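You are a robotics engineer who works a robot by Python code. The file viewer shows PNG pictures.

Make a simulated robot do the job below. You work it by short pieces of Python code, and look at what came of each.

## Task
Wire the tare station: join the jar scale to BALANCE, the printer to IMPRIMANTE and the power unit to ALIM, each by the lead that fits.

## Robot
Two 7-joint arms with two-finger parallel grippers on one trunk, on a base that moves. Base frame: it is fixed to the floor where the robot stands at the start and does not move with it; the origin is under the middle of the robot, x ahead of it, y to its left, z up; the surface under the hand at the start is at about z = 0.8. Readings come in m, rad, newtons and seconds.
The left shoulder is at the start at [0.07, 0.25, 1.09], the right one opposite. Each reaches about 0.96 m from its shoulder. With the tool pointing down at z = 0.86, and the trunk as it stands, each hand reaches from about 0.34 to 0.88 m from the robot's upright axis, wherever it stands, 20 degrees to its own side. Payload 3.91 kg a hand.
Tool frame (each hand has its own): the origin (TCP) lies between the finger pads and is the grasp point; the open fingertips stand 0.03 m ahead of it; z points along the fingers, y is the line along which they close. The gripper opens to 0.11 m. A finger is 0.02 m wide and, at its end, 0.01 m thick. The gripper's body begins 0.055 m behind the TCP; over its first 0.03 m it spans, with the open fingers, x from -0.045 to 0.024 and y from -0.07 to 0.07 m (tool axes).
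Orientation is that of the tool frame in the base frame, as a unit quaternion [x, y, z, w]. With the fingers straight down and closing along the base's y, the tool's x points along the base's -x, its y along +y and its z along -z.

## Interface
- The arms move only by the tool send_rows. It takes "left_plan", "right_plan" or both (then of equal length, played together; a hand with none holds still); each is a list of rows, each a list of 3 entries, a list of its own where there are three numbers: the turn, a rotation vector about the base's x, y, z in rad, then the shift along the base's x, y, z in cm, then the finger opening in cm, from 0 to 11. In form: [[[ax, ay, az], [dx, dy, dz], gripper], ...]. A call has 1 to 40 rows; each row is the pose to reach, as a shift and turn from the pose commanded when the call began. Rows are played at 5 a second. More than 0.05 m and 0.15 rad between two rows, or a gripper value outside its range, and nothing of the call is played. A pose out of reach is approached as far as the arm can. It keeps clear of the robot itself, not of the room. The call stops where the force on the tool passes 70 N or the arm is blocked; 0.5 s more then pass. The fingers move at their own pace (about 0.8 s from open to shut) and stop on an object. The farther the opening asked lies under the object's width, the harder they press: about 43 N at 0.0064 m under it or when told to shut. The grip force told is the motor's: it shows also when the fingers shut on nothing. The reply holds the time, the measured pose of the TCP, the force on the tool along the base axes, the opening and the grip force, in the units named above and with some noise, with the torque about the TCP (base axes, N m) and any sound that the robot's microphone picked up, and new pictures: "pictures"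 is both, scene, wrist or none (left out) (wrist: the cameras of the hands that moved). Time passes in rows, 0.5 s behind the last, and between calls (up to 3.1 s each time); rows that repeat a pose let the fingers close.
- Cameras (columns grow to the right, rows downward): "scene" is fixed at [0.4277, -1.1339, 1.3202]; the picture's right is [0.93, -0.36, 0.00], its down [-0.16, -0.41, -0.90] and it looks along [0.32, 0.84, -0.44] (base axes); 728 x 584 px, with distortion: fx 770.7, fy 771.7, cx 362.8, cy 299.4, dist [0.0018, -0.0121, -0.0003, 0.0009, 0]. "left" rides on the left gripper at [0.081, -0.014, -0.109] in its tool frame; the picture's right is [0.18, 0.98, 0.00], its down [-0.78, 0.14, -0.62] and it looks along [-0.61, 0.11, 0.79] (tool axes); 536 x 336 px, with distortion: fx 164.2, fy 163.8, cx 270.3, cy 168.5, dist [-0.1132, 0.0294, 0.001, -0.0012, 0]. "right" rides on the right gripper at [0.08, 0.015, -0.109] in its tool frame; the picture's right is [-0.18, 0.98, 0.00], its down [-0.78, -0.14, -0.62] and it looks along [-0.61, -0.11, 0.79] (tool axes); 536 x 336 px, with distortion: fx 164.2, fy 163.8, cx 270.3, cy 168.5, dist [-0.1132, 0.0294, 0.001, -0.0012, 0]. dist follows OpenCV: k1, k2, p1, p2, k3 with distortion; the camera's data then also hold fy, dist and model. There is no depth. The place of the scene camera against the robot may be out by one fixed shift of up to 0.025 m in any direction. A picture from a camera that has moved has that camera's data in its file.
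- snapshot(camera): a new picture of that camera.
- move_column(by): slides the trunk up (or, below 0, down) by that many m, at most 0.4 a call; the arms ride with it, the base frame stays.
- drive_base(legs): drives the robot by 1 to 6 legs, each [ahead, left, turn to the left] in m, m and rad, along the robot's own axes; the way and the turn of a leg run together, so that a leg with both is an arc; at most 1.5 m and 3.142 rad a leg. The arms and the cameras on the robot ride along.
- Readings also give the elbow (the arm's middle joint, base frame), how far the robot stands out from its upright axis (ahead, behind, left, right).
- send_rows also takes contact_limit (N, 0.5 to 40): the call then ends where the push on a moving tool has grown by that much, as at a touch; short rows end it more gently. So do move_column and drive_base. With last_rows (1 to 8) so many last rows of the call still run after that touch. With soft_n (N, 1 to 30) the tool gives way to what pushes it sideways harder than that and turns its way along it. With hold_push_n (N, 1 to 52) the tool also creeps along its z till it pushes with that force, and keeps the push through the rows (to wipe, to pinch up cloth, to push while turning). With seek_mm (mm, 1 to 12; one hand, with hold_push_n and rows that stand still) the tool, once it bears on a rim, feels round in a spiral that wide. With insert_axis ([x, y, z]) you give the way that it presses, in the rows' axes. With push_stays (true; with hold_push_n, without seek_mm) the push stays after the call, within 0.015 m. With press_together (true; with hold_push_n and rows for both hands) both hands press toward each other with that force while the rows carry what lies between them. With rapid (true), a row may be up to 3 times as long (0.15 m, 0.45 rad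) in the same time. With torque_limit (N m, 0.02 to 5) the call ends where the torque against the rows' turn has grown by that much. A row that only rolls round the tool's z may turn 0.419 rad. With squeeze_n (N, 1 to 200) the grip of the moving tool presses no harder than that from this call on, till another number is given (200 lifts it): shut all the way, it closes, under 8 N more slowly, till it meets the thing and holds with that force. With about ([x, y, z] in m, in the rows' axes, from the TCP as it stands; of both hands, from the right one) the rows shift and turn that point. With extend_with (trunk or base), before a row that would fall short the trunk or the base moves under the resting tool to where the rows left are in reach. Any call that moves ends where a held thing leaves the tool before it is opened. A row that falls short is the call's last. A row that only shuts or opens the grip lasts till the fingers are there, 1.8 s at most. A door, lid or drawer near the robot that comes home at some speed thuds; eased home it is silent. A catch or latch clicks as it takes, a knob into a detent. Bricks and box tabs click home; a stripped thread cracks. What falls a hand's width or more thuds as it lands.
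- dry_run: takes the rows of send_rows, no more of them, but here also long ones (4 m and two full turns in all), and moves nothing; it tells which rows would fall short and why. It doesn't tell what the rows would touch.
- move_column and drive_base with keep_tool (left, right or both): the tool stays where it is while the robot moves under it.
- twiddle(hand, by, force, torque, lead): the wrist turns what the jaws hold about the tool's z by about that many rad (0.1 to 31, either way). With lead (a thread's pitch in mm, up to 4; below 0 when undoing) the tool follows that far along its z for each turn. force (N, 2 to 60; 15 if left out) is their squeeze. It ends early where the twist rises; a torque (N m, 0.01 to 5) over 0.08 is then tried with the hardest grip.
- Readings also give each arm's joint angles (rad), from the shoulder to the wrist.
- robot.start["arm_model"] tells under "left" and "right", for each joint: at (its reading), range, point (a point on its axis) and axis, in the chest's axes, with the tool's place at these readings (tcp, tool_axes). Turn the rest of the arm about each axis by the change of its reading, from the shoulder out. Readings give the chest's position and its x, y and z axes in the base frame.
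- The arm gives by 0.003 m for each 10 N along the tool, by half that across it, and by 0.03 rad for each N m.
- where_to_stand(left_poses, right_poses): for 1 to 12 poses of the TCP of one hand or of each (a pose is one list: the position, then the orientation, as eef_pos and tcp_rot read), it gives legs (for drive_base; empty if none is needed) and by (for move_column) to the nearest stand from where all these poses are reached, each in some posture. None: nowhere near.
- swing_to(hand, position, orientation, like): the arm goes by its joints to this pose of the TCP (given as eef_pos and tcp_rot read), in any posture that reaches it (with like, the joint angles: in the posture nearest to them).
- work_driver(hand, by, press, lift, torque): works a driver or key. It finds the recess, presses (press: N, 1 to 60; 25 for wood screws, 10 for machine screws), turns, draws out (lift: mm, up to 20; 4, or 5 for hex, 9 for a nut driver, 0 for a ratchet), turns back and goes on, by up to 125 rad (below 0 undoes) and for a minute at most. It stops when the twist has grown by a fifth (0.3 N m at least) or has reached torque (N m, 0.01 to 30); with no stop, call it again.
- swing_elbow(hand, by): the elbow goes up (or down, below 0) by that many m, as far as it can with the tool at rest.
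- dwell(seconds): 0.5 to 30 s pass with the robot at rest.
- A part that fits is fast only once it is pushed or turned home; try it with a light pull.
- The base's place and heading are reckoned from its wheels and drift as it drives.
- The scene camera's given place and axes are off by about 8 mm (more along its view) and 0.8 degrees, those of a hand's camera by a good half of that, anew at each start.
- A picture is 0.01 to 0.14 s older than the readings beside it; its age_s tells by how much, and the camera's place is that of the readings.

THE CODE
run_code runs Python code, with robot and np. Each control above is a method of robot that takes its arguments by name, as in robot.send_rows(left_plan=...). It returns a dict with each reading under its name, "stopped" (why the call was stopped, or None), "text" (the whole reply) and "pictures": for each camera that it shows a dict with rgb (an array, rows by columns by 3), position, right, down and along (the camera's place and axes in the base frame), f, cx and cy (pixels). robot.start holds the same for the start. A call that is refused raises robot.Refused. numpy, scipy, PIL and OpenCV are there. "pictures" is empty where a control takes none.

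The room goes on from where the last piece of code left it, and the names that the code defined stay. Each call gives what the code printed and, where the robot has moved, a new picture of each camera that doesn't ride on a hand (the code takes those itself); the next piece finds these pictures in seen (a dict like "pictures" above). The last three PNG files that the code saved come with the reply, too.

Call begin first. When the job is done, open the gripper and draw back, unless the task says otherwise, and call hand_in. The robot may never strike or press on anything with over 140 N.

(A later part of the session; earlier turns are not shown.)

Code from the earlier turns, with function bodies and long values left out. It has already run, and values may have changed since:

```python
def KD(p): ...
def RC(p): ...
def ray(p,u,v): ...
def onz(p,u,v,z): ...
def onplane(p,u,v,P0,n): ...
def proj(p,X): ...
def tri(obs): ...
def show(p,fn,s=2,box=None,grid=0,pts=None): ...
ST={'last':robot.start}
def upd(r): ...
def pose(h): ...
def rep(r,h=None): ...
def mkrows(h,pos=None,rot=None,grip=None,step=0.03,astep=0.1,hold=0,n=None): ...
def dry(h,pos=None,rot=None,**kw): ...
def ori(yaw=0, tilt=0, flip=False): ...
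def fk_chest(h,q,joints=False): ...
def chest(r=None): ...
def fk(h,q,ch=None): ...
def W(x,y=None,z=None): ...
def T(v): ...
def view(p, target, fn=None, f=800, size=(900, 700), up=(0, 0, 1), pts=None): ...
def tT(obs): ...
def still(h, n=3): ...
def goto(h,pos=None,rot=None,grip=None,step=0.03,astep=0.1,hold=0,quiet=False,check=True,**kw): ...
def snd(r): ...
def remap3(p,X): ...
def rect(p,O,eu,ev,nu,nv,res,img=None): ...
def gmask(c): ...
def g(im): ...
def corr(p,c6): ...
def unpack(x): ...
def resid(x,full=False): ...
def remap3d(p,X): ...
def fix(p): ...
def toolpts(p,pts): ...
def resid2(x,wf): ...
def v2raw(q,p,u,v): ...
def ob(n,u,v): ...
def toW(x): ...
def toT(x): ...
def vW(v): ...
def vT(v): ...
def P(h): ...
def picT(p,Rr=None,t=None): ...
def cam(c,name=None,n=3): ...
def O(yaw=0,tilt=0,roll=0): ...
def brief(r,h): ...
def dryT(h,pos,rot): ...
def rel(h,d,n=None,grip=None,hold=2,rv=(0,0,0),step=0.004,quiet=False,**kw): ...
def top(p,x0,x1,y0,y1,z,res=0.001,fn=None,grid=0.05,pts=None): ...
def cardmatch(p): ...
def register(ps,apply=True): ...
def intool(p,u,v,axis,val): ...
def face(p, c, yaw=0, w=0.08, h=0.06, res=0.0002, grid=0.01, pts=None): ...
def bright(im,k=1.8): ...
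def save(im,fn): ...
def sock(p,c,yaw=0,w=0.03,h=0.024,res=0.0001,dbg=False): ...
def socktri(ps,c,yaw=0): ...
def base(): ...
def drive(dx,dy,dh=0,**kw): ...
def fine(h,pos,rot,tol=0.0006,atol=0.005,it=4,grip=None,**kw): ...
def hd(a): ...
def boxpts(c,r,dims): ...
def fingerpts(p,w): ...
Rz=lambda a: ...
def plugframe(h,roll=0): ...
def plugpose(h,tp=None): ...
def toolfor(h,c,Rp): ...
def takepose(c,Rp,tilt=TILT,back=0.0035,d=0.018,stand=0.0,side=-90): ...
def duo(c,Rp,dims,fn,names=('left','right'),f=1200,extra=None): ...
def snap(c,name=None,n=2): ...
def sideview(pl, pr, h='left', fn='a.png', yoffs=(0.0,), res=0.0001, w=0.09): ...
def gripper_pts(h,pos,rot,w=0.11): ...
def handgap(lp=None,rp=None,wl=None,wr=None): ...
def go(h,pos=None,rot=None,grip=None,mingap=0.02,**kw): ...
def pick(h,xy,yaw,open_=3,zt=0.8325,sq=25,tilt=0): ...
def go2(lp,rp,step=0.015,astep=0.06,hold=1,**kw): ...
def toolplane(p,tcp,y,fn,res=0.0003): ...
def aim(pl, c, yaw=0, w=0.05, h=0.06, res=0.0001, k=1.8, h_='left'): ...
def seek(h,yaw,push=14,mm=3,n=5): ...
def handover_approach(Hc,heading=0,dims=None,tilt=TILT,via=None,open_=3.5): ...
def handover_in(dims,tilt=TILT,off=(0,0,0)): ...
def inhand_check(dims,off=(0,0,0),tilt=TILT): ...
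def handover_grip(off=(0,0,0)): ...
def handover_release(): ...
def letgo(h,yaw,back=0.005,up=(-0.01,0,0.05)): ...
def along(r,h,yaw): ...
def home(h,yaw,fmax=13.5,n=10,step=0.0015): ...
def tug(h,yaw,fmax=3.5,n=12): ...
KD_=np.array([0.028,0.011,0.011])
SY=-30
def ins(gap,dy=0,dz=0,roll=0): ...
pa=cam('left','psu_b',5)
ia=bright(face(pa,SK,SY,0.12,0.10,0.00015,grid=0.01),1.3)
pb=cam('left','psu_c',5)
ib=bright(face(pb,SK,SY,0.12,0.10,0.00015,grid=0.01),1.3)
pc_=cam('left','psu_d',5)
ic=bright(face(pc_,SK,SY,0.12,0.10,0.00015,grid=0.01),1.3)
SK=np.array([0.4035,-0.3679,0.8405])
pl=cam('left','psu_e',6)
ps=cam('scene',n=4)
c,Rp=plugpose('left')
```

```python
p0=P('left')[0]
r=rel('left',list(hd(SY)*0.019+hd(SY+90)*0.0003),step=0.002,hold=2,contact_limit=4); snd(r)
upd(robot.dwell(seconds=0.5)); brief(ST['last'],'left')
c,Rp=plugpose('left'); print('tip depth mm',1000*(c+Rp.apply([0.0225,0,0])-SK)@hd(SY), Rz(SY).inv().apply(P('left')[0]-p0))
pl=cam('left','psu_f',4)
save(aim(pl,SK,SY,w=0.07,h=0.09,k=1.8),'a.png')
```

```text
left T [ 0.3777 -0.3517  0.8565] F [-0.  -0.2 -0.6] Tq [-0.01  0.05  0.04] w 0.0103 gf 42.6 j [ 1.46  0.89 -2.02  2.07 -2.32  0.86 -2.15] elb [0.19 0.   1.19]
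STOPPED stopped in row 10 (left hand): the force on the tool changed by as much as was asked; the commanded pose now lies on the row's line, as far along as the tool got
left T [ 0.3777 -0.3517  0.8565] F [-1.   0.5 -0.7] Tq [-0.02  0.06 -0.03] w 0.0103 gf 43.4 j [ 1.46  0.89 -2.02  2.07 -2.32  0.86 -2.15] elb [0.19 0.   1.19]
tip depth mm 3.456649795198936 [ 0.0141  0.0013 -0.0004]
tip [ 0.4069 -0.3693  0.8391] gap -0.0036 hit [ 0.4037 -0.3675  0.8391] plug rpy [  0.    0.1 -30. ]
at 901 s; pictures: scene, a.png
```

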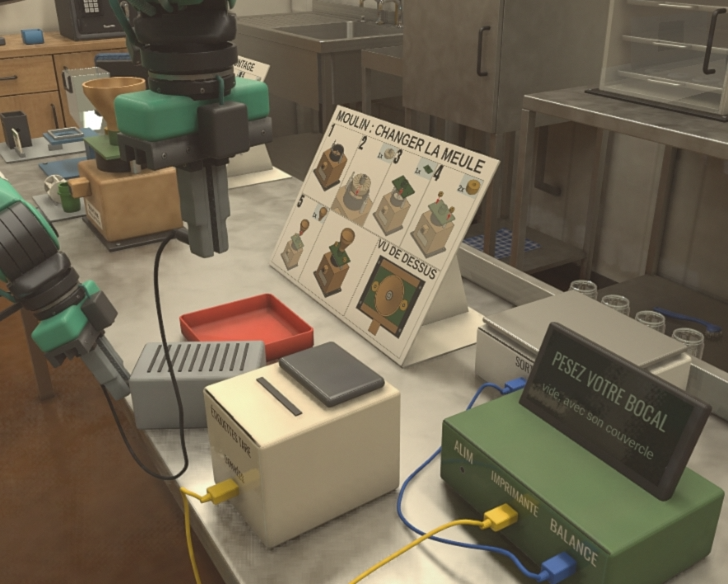

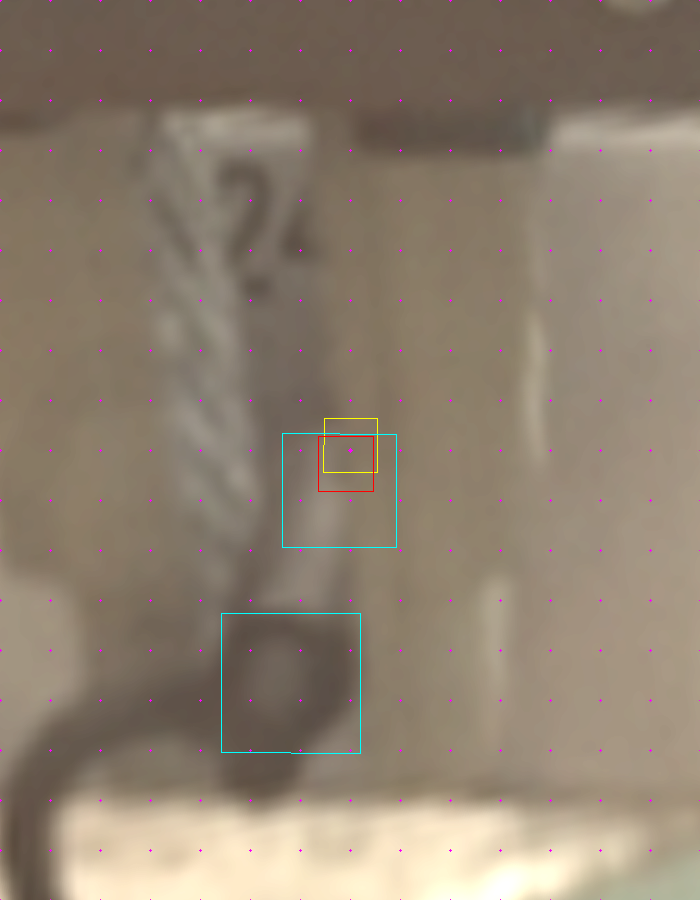

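```python
ps0=cam('scene',n=3)
r=seek('left',SY,push=10,mm=3)
c,Rp=plugpose('left'); print('tip depth mm',1000*(c+Rp.apply([0.0225,0,0])-SK)@hd(SY))
pl=cam('left','psu_g',4)
save(aim(pl,SK,SY,w=0.07,h=0.09,k=1.8),'a.png')
ps=cam('scene',n=3)
a=view(ps0,SK,f=6000,size=(700,600))['rgb']; b=view(ps,SK,f=6000,size=(700,600))['rgb']; save(np.hstack([a,b]),'b.png')
```

```text
left T [ 0.3847 -0.354   0.8565] F [-6.4  3.9  1.1] Tq [-0.01  0.02 -0.02] w 0.0108 gf 43.3 j [ 1.45  0.88 -2.    2.05 -2.27  0.84 -2.18] elb [0.2  0.   1.19]
STOPPED stopped in row 5 (left hand): it sank and bears again, or is held from two sides; the commanded pose is now the measured one
moved mm (along,left,up) [7.2 1.4 0. ]
["left joints allow a turn about the tool's z of: [1.222, -6.283]", 'the left tool went since the first touch: [0.0069, -0.0005, 0.0002]', 'stopped in row 5 (left hand): it sank and bears again, or is held from two sides; the commanded pose is now the measured one']
tip depth mm 10.510376166449408
tip [ 0.4141 -0.3712  0.8404] gap -0.0108 hit [ 0.4047 -0.3658  0.8405] plug rpy [ -1.3   0.6 -29.9]
at 911 s; pictures: scene, a.png, b.png
```

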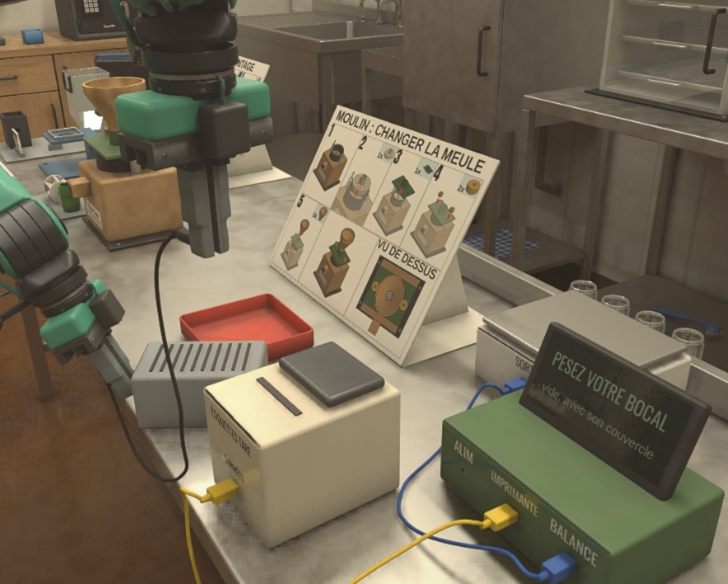

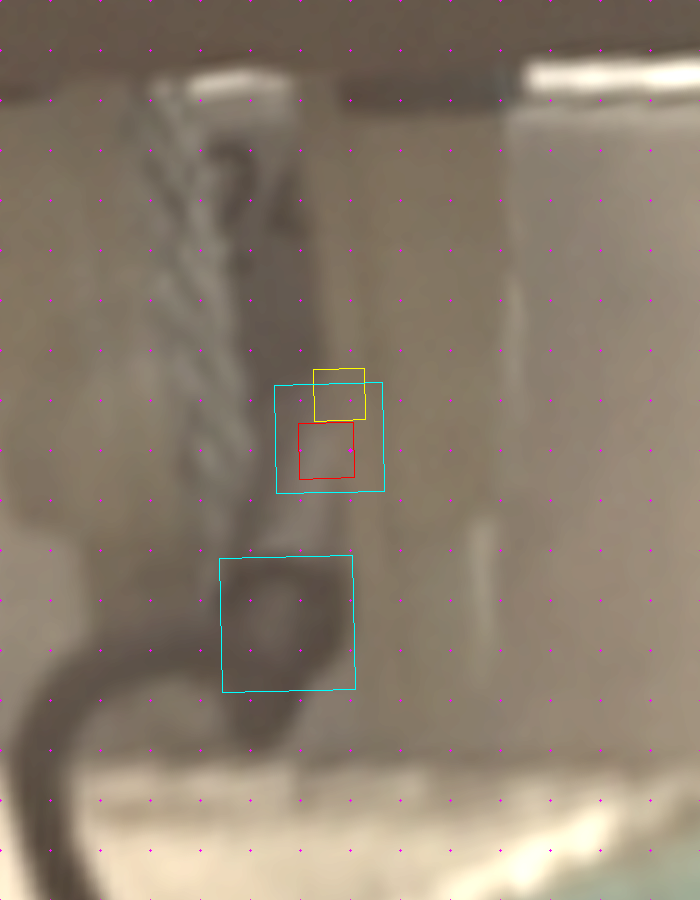

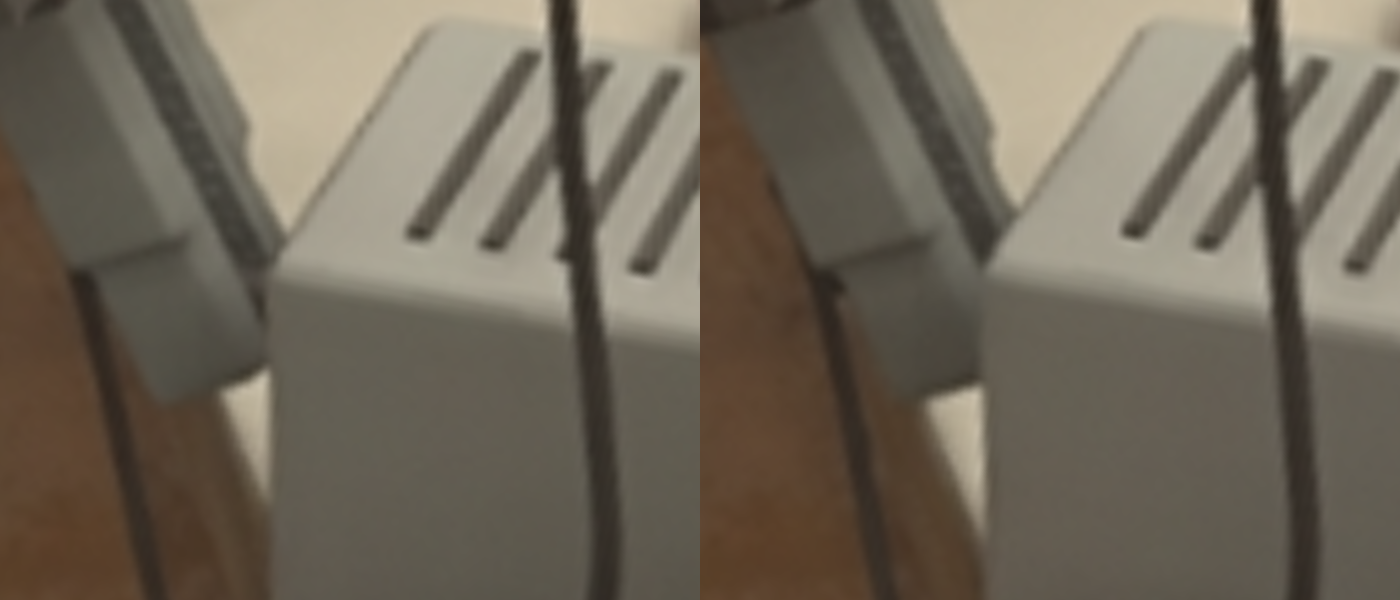

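```python
def FF(h='left',yaw=None):
    r=upd(robot.dwell(seconds=0.6)); y=SY if yaw is None else yaw
    f=Rz(y).inv().apply(vT(r[h+'_mean force'])) if h+'_mean force' in r else None
    print('F along,left,up',np.round(f,2),'w',r[h+'_width'],'pos',np.round(Rz(y).inv().apply(P(h)[0]-SK)*1000,1)); return f
print([k for k in ST['last'].keys() if k.startswith('left')])
FF()
r=rel('left',list(-hd(SY)*0.001),step=0.001,hold=3,quiet=True); FF()
```

```text
['left_eef_pos', 'left_tcp_rot', 'left_wrist_force', 'left_mean force', 'left_wrist_torque', 'left_width', 'left_gripper_force', 'left_joint angles', 'left_elbow', "left joints allow a turn about the tool's z of"]
F along,left,up [-0.57  1.96  0.11] w 0.0108 pos [-23.2   2.5  16. ]
F along,left,up [1.39 0.46 0.05] w 0.0108 pos [-23.2   2.6  16. ]
at 913 s; pictures: scene
```

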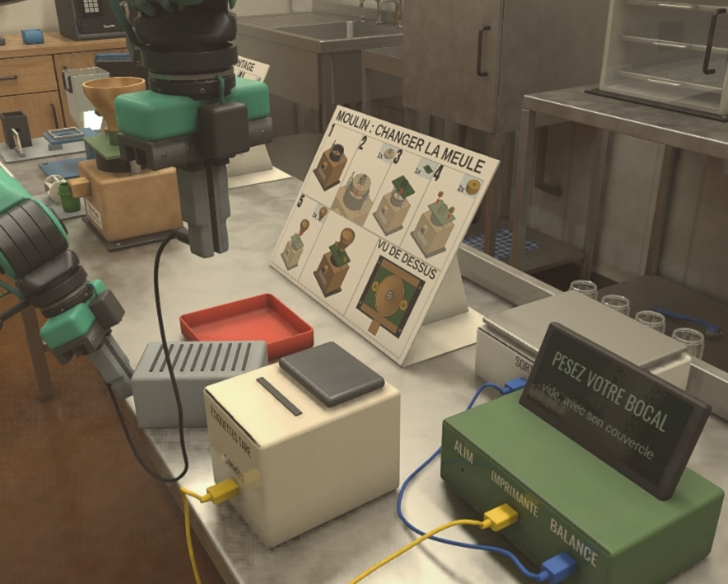

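```python
r=rel('left',list(hd(SY)*0.0007),step=0.001,hold=2,quiet=True)
Rr=O(-75,-15)
tipc=np.array([-0.01,0,0.03])
def press_pose(pt,h): return np.array([pt[0],pt[1],0.875+h])-Rr.apply(tipc),Rr
print(press_pose([0.492,-0.42],0.0)[0], Rr.apply([0.045,0,0.031])-Rr.apply(tipc))
go('right',[0.47,-0.45,1.08],Rr,step=0.012)
go('right',*press_pose([0.492,-0.42],0.06),step=0.012,hold=2,contact_limit=5)
FF()
pr=cam('right','hold_a',4); show(pr,'a.png',2)
view(pr,SK,'b.png',f=1400,up=hd(SY))
```

```text
[ 0.4915 -0.4182  0.9066] [-0.0138  0.0516  0.0133]
right T [ 0.47   -0.4501  1.0782] F [0.5 0.1 0. ] Tq [ 0.01 -0.03  0.  ] w 0.0042 gf 26.2 j [ 1.79  0.12 -1.8   1.33 -1.14  1.22 -0.72] elb [ 0.31 -0.83  1.31]
right T [ 0.4902 -0.4195  0.9666] F [-0.1 -0.   0. ] Tq [ 0.01 -0.01  0.  ] w 0.0042 gf 26.3 j [ 1.64  0.   -1.89  1.16 -1.19  1.12 -0.79] elb [ 0.32 -0.78  1.24]
F along,left,up [ 2.49 -0.46  0.57] w 0.0108 pos [-23.3   2.7  16. ]
at 924 s; pictures: scene, a.png, b.png
```

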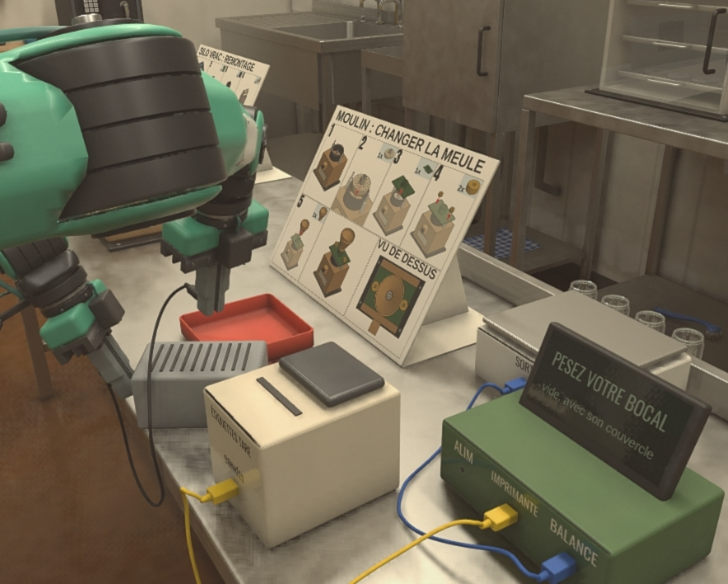

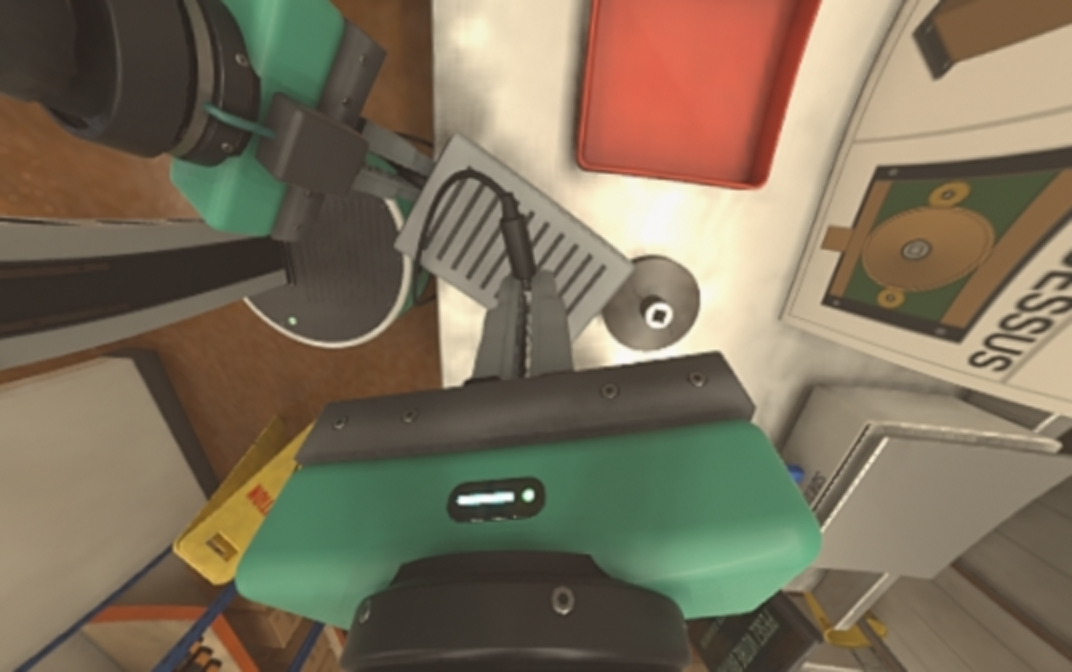

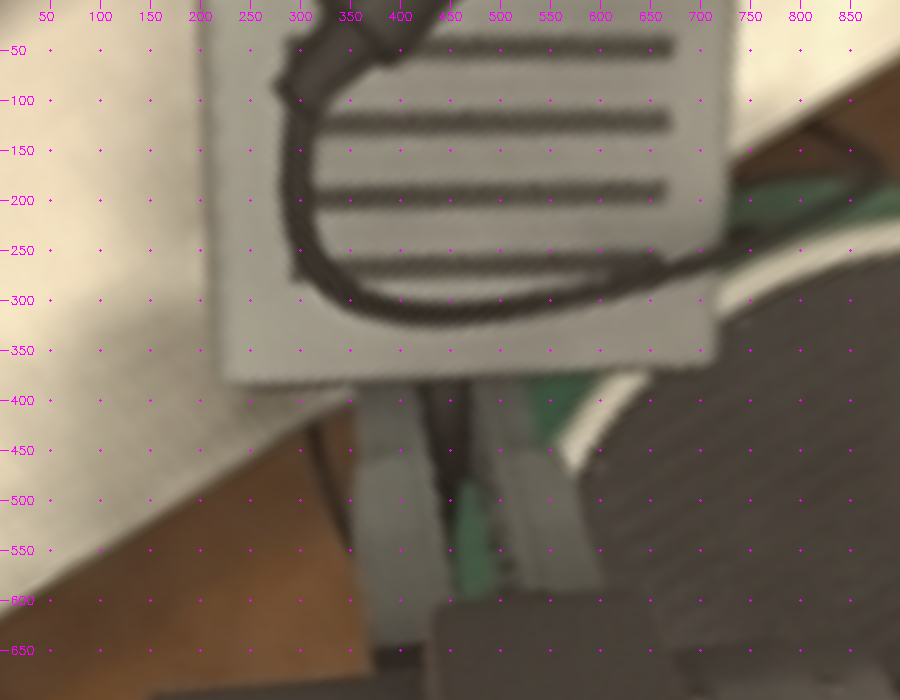

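```python
go('right',*press_pose([0.492,-0.42],0.012),step=0.008,hold=1,contact_limit=4,quiet=True)
r=rel('right',[0,0,-0.018],step=0.002,hold=2,contact_limit=4); snd(r)
for i in range(5):
    r=rel('right',[0,0,-0.0015],step=0.001,hold=3,quiet=True)
    f=vT(r['right_mean force']); print(np.round(f,1),P('right')[0],r['right_width'])
    if f[2]>13: break
FF()
pr=cam('right','hold_b',3); c,Rp=plugpose('right',pr['tcp'])
view(pr,c,'a.png',f=1500,pts=list(boxpts(c,Rp,KD_)))
```

```text
right T [ 0.491  -0.4184  0.9067] F [ 0.  -0.3  0.3] Tq [ 0.    0.   -0.01] w 0.0042 gf 26.8 j [ 1.55 -0.03 -1.92  1.09 -1.23  1.06 -0.83] elb [ 0.32 -0.77  1.21]
STOPPED stopped in row 8 (right hand): the force on the tool changed by as much as was asked; the commanded pose now lies on the row's line, as far along as the tool got
[-0.2  0.1  3. ] [ 0.4908 -0.417   0.9068] 0.0042
[-0.3  1.1  6.8] [ 0.4911 -0.4172  0.9067] 0.0042
[-1.1  1.5  9.3] [ 0.4911 -0.4172  0.9067] 0.0042
[-0.1  0.7 12.7] [ 0.491  -0.4172  0.9067] 0.0042
[-1.   0.1 16.4] [ 0.491  -0.4172  0.9067] 0.0042
F along,left,up [ 3.76 -0.18 -0.66] w 0.0108 pos [-23.3   2.6  16. ]
at 934 s; pictures: scene, a.png
```

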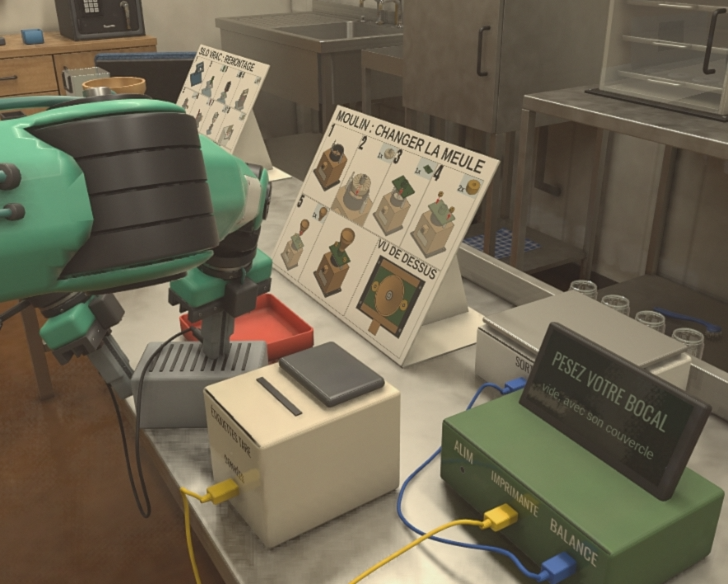

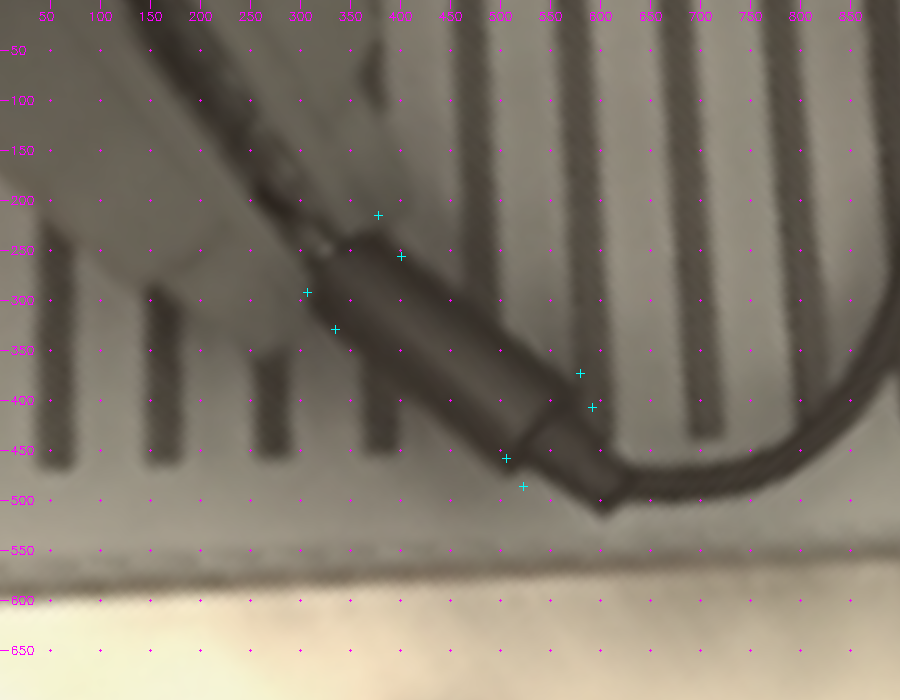

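```python
p0=P('left')[0]
for i in range(14):
    r=rel('left',list(hd(SY)*0.0015),step=0.001,hold=3,quiet=True); snd(r)
    f=Rz(SY).inv().apply(vT(r['left_mean force']))
    print(np.round(f,1),np.round(Rz(SY).inv().apply(P('left')[0]-p0)*1000,1),r['left_width'],'R',np.round(Rz(SY).inv().apply(vT(r['right_wrist_force'])),1))
    if 'snap' in r['text'] or f[0]<-20 or (P('left')[0]-p0)@hd(SY)>0.006: break
pl=cam('left','psu_h',4)
save(aim(pl,SK,SY,w=0.07,h=0.09,k=1.8),'a.png')
```

```text
[-2.2  0.6 -0.5] [0.  0.  0.1] 0.0108 R [-0.2 -0.9 16.9]
[-4.9  0.8 -0.6] [ 0.1 -0.1  0.2] 0.0108 R [ 1.  -0.5 16.9]
[-9.2  1.2  0.2] [ 0.6 -0.1  0.3] 0.0108 R [ 0.2  0.2 15.7]
  >> heard: snap
[-8.9  2.   0.5] [ 2.8 -0.2  0.3] 0.0108 R [ 0.7 -1.5 15.5]
tip [ 0.4145 -0.3729  0.8407] gap -0.0121 hit [ 0.4041 -0.3669  0.8409] plug rpy [ -1.3   1.  -29.7]
at 939 s; pictures: scene, a.png
```

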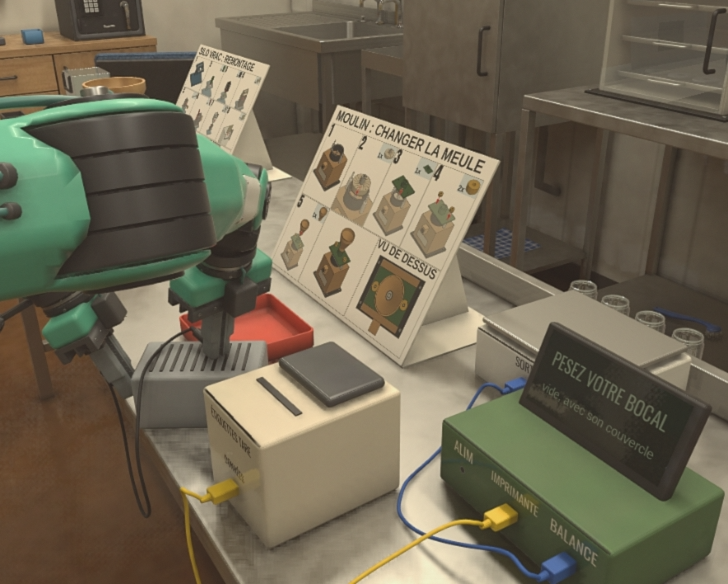

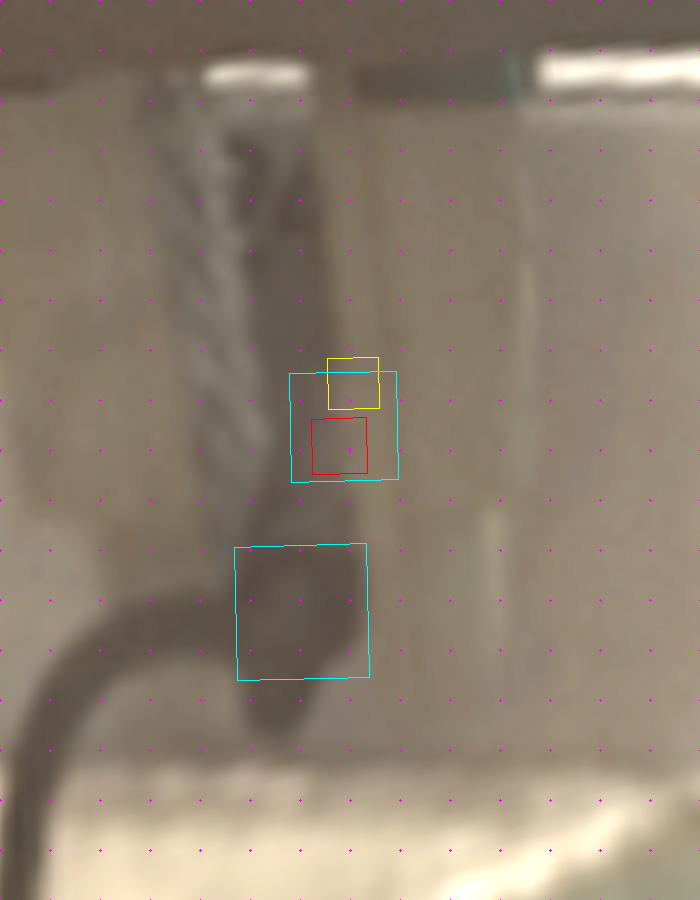

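```python
p0=P('left')[0]
r=rel('left',list(hd(SY)*0.0015),step=0.001,hold=3,quiet=True); snd(r); print(np.round(Rz(SY).inv().apply(vT(r['left_mean force'])),1),np.round(Rz(SY).inv().apply(P('left')[0]-p0)*1000,1))
tug('left',SY)
FF()
```

```text
[-12.2   2.1   0.8] [0.  0.  0.1]
  pull -5.3 N, moved -0.1 mm
  pull -2.8 N, moved -0.1 mm
  pull -0.6 N, moved -0.1 mm
  pull 2.4 N, moved -0.1 mm
  pull 5.0 N, moved -0.2 mm
F along,left,up [ 5.08  0.26 -2.13] w 0.0108 pos [-20.7   2.4  16. ]
at 946 s; pictures: scene
```

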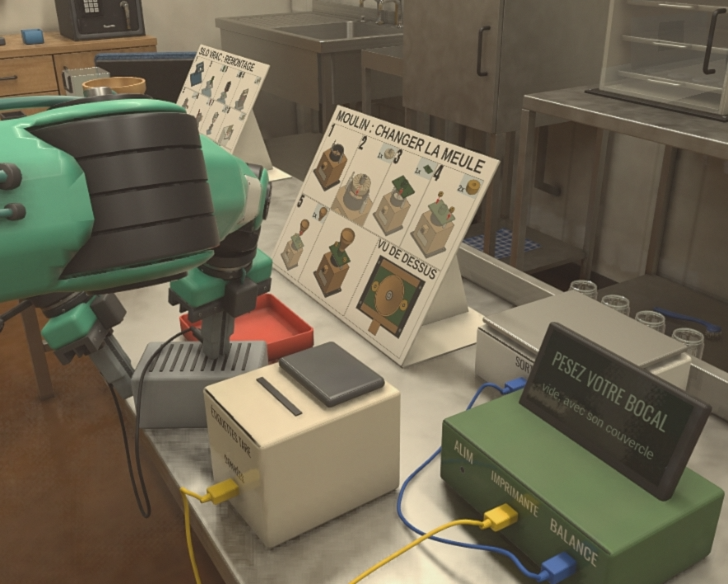

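```python
r=rel('left',list(hd(SY)*0.002),step=0.001,hold=3,quiet=True); FF()
r=rel('left',[0,0,0],grip=2.6,hold=5); snd(r)
r=rel('left',list(-hd(SY)*0.008+np.array([0,0,0.05])),step=0.005,hold=2,contact_limit=4); snd(r)
r=rel('right',[0,0,0.05],step=0.005,hold=2); snd(r)
upd(robot.dwell(seconds=0.5))
pl=cam('left','psu_i',4); show(pl,'a.png',2)
view(pl,SK,'b.png',f=1500)
```

```text
F along,left,up [-2.53  1.11 -1.05] w 0.0108 pos [-20.6   2.4  16.2]
left T [ 0.3867 -0.3559  0.8574] F [-0.4  0.3 -0.1] Tq [ 0.01 -0.03  0.02] w 0.0268 gf 0.0 j [ 1.46  0.88 -2.    2.05 -2.26  0.85 -2.19] elb [ 0.19 -0.    1.19]
left T [ 0.3784 -0.3515  0.9062] F [-0.1 -0.1 -0.1] Tq [ 0.   -0.03  0.01] w 0.0268 gf 0.1 j [ 1.54  0.93 -1.97  2.13 -2.16  0.91 -2.23] elb [0.18 0.01 1.21]
right T [ 0.4923 -0.4168  0.9487] F [-0.2 -0.2 -0.1] Tq [ 0.    0.02 -0.02] w 0.0042 gf 26.7 j [ 1.6  -0.01 -1.88  1.12 -1.21  1.11 -0.81] elb [ 0.32 -0.77  1.23]
at 956 s; pictures: scene, a.png, b.png
```

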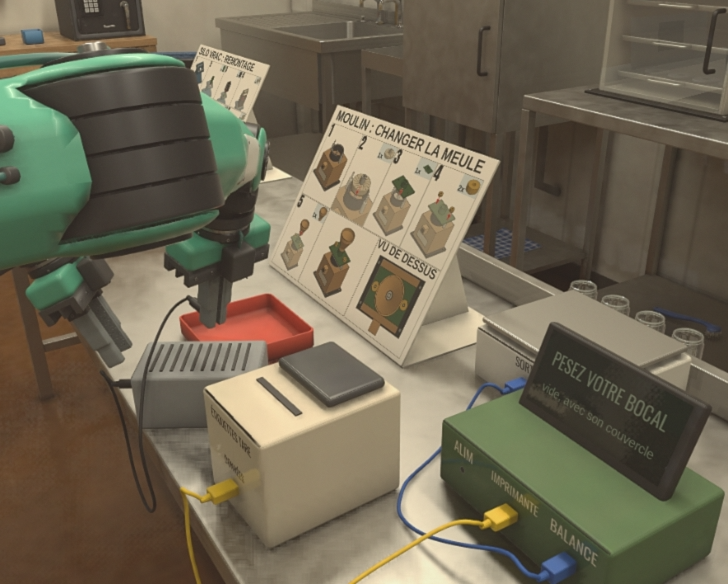

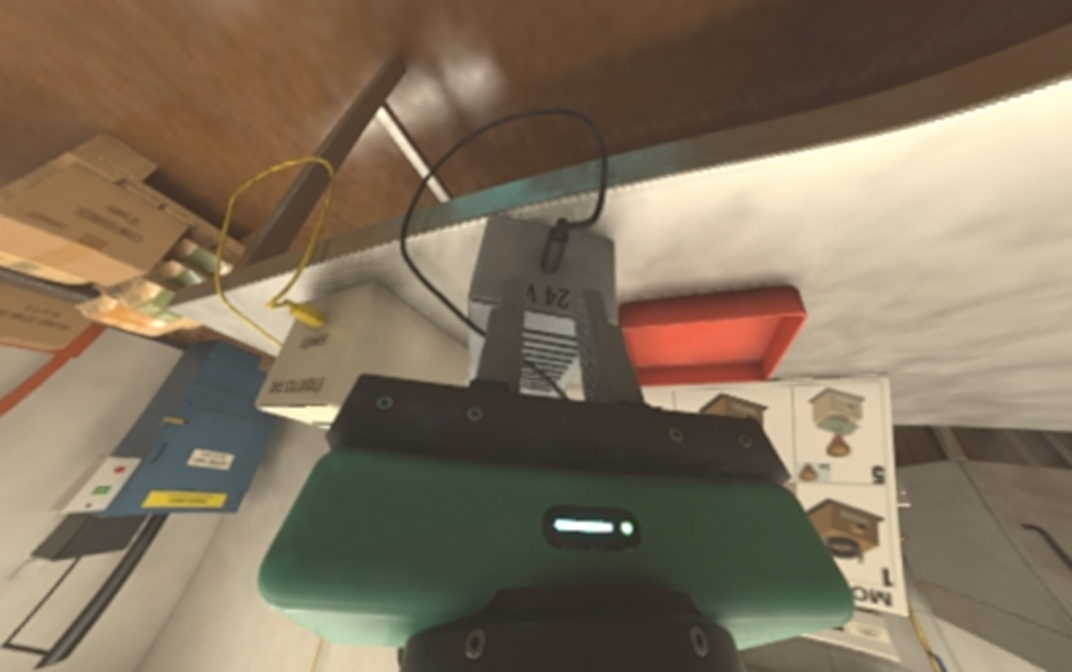

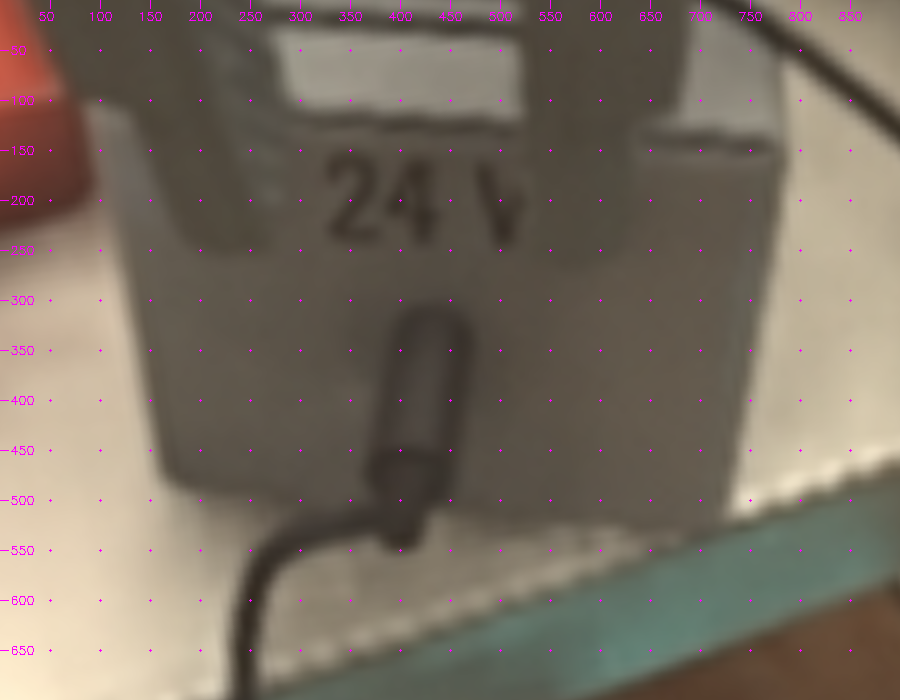

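```python
go('left',[0.35,-0.32,1.04],O(-30,15),step=0.015,grip=10.6)
go('right',[0.46,-0.48,1.06],O(-75,-5),step=0.012,quiet=True)
go('right',[0.30,-0.61,1.10],O(-75,0),step=0.012,hold=2)
pl=cam('left'); show(pl,'a.png',2)
```

```text
left T [ 0.349  -0.3193  1.0422] F [-0.1 -0.1 -0.2] Tq [-0.02  0.    0.03] w 0.1059 gf 0.2 j [ 1.86  1.02 -1.89  2.22 -1.67  1.22 -2.44] elb [0.15 0.03 1.28]
right T [ 0.3008 -0.611   1.1009] F [-0.2 -0.5 -0.5] Tq [-0.01  0.    0.02] w 0.0042 gf 26.4 j [ 2.08  0.48 -1.92  2.08 -1.22  1.27 -0.37] elb [ 0.24 -0.96  1.4 ]
at 966 s; pictures: scene, a.png
```

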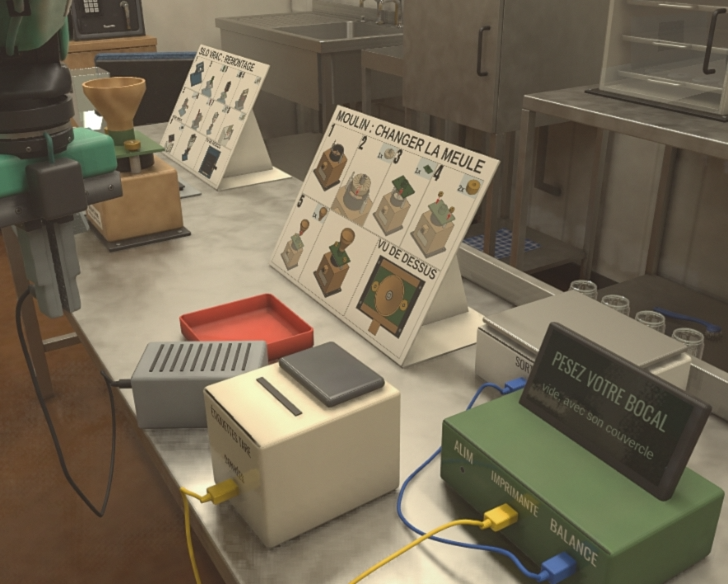

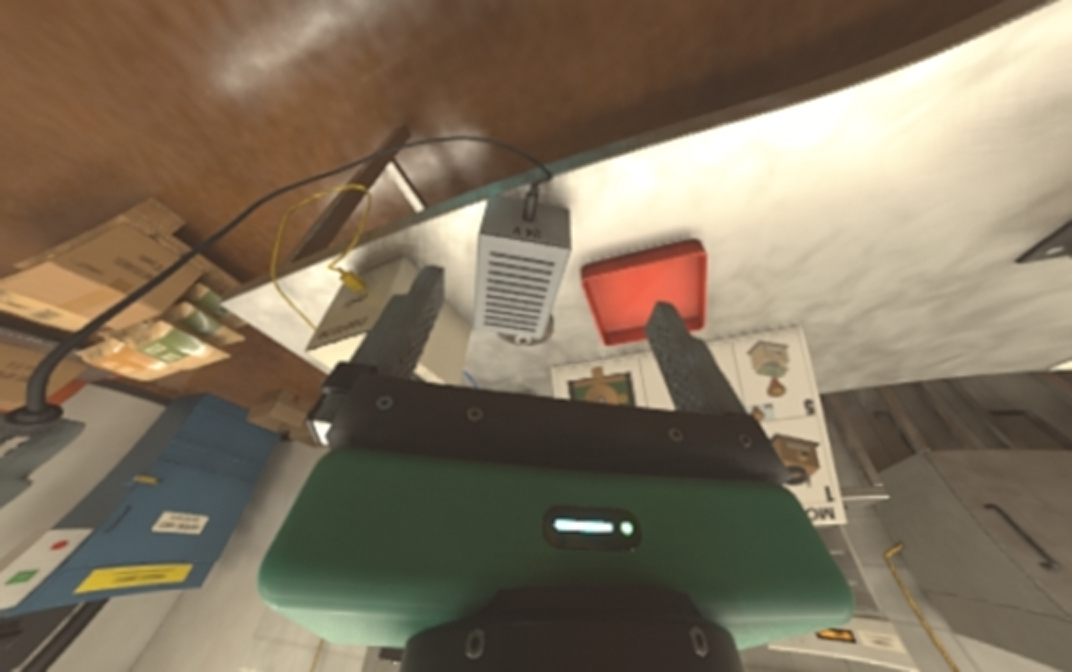

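```python
drive(0.11,-0.07,0)
go('left',[0.50,-0.42,1.12],O(-15,20),step=0.015,hold=2)
upd(robot.dwell(seconds=0.8))
pl=cam('left','l_psu2',4); show(pl,'a.png',2)
register([pl],True)
pl=cam('left','l_psu2',4)
top(pl,0.36,0.86,-0.72,-0.30,0.875,res=0.0005,fn='b.png',grid=0.02)
print(base())
```

```text
base (array([-0.04  , -0.6147]), np.float64(-0.2665161312578626)) None
left T [ 0.5008 -0.421   1.1199] F [ 0.2 -0.1 -0.1] Tq [-0.04 -0.01  0.01] w 0.1059 gf 0.1 j [ 1.96  0.89 -1.81  2.13 -1.62  1.31 -2.14] elb [ 0.28 -0.07  1.32]
matches [38] dx,dy,dyaw [0.0009 0.0009 0.0049] res 0.11150732157119592
(array([-0.0426, -0.6115]), np.float64(-0.5496540374434413))
at 971 s; pictures: scene, a.png, b.png
```

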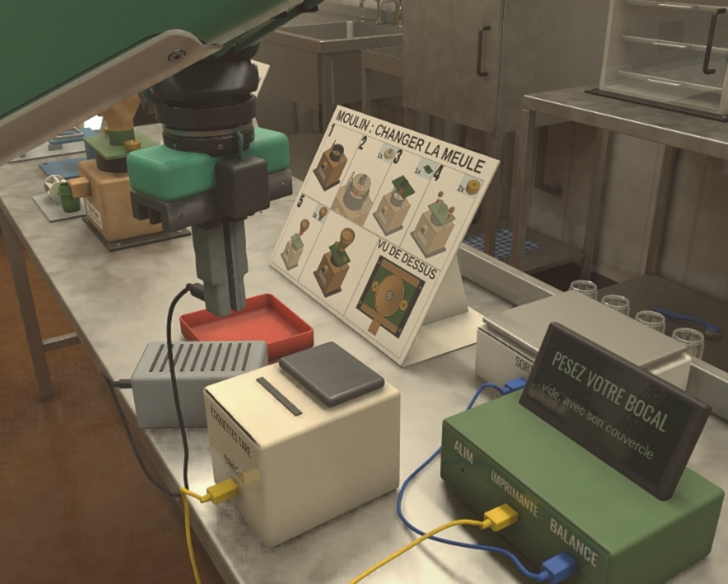

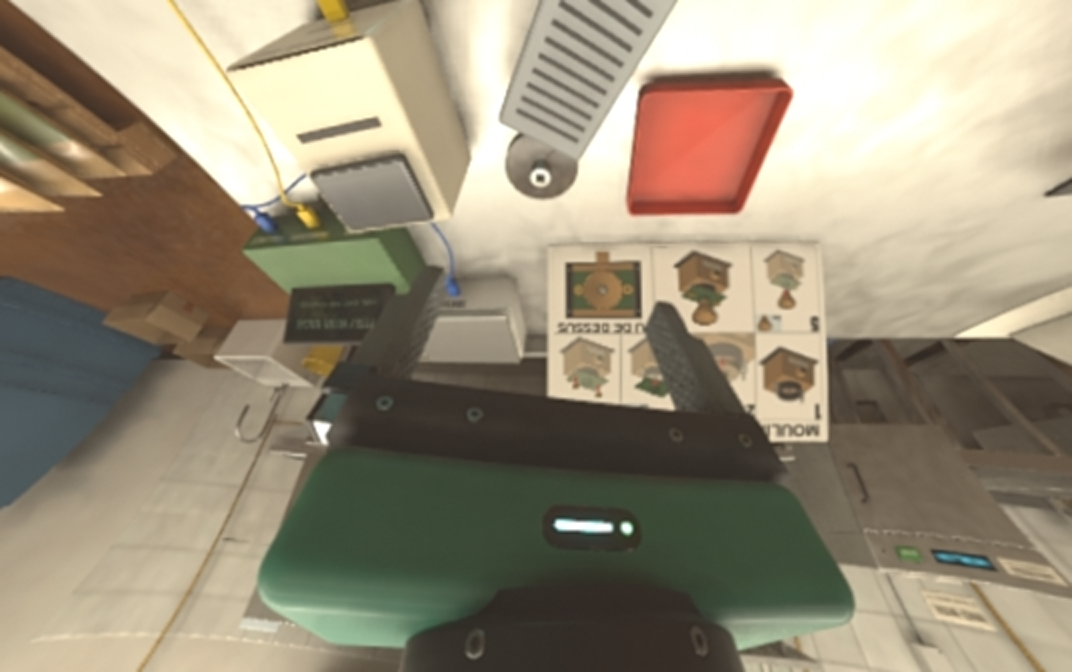

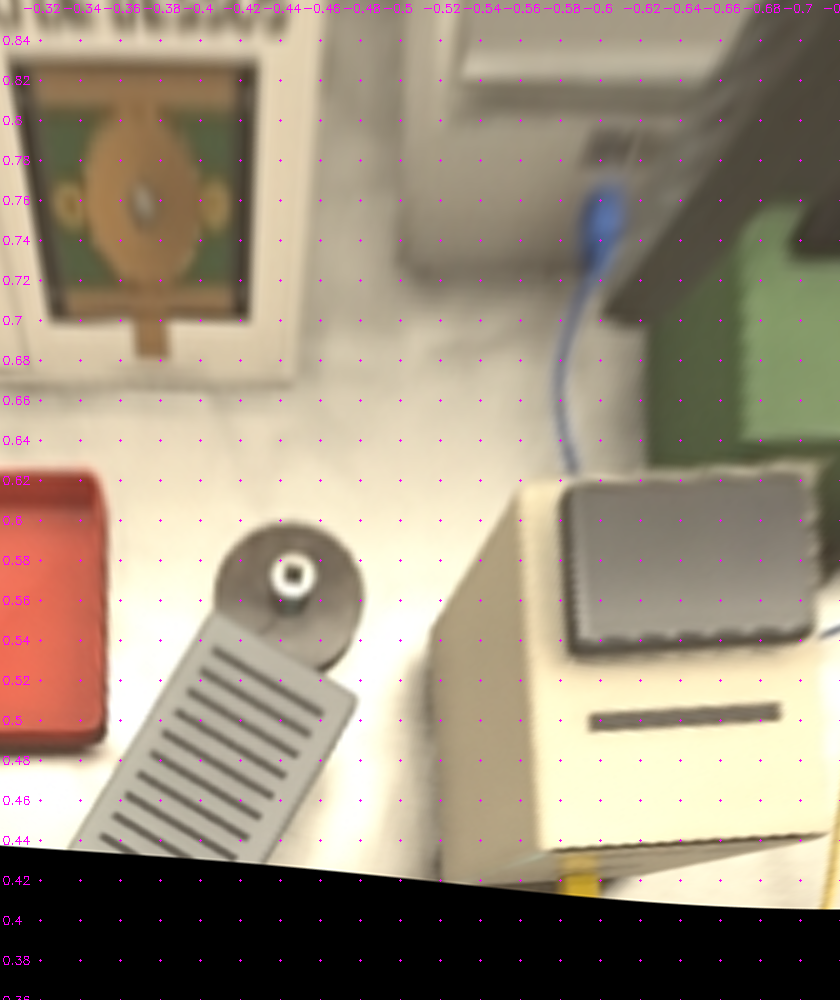

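```python
go('left',[0.70,-0.55,1.06],O(-10,0),step=0.015,hold=2)
upd(robot.dwell(seconds=0.8))
pa=cam('left','site_a',4); show(pa,'a.png',2)
go('left',[0.70,-0.50,1.00],O(-10,-5),step=0.015,hold=2)
upd(robot.dwell(seconds=0.8))
pb=cam('left','site_b',4)
def psu_pts(c,yaw,z): return [np.array([c[0],c[1],z])+Rz(yaw).apply([a*0.075,b*0.045,0]) for a,b in((-1,-1),(-1,1),(1,1),(1,-1))]
top(pa,0.54,0.84,-0.70,-0.42,0.825,res=0.0004,fn='b.png',grid=0.02,pts=psu_pts((0.705,-0.549),-10,0.825))
top(pb,0.54,0.84,-0.70,-0.42,0.825,res=0.0004,fn='c.png',grid=0.02,pts=psu_pts((0.705,-0.549),-10,0.825))
```

```text
left T [ 0.698  -0.5505  1.0612] F [ 0.5 -0.1  0.1] Tq [ 0.01 -0.    0.03] w 0.1059 gf 0.1 j [ 1.73  0.22 -1.79  1.04 -1.35  1.5  -2.51] elb [ 0.42 -0.3   1.28]
left T [ 0.6999 -0.4991  1.0008] F [ 0.   0.1 -0.1] Tq [-0.    0.03 -0.03] w 0.1059 gf 0.1 j [ 1.64  0.28 -1.82  1.02 -1.35  1.48 -2.59] elb [ 0.43 -0.27  1.25]
at 979 s; pictures: scene, a.png, b.png, c.png
```

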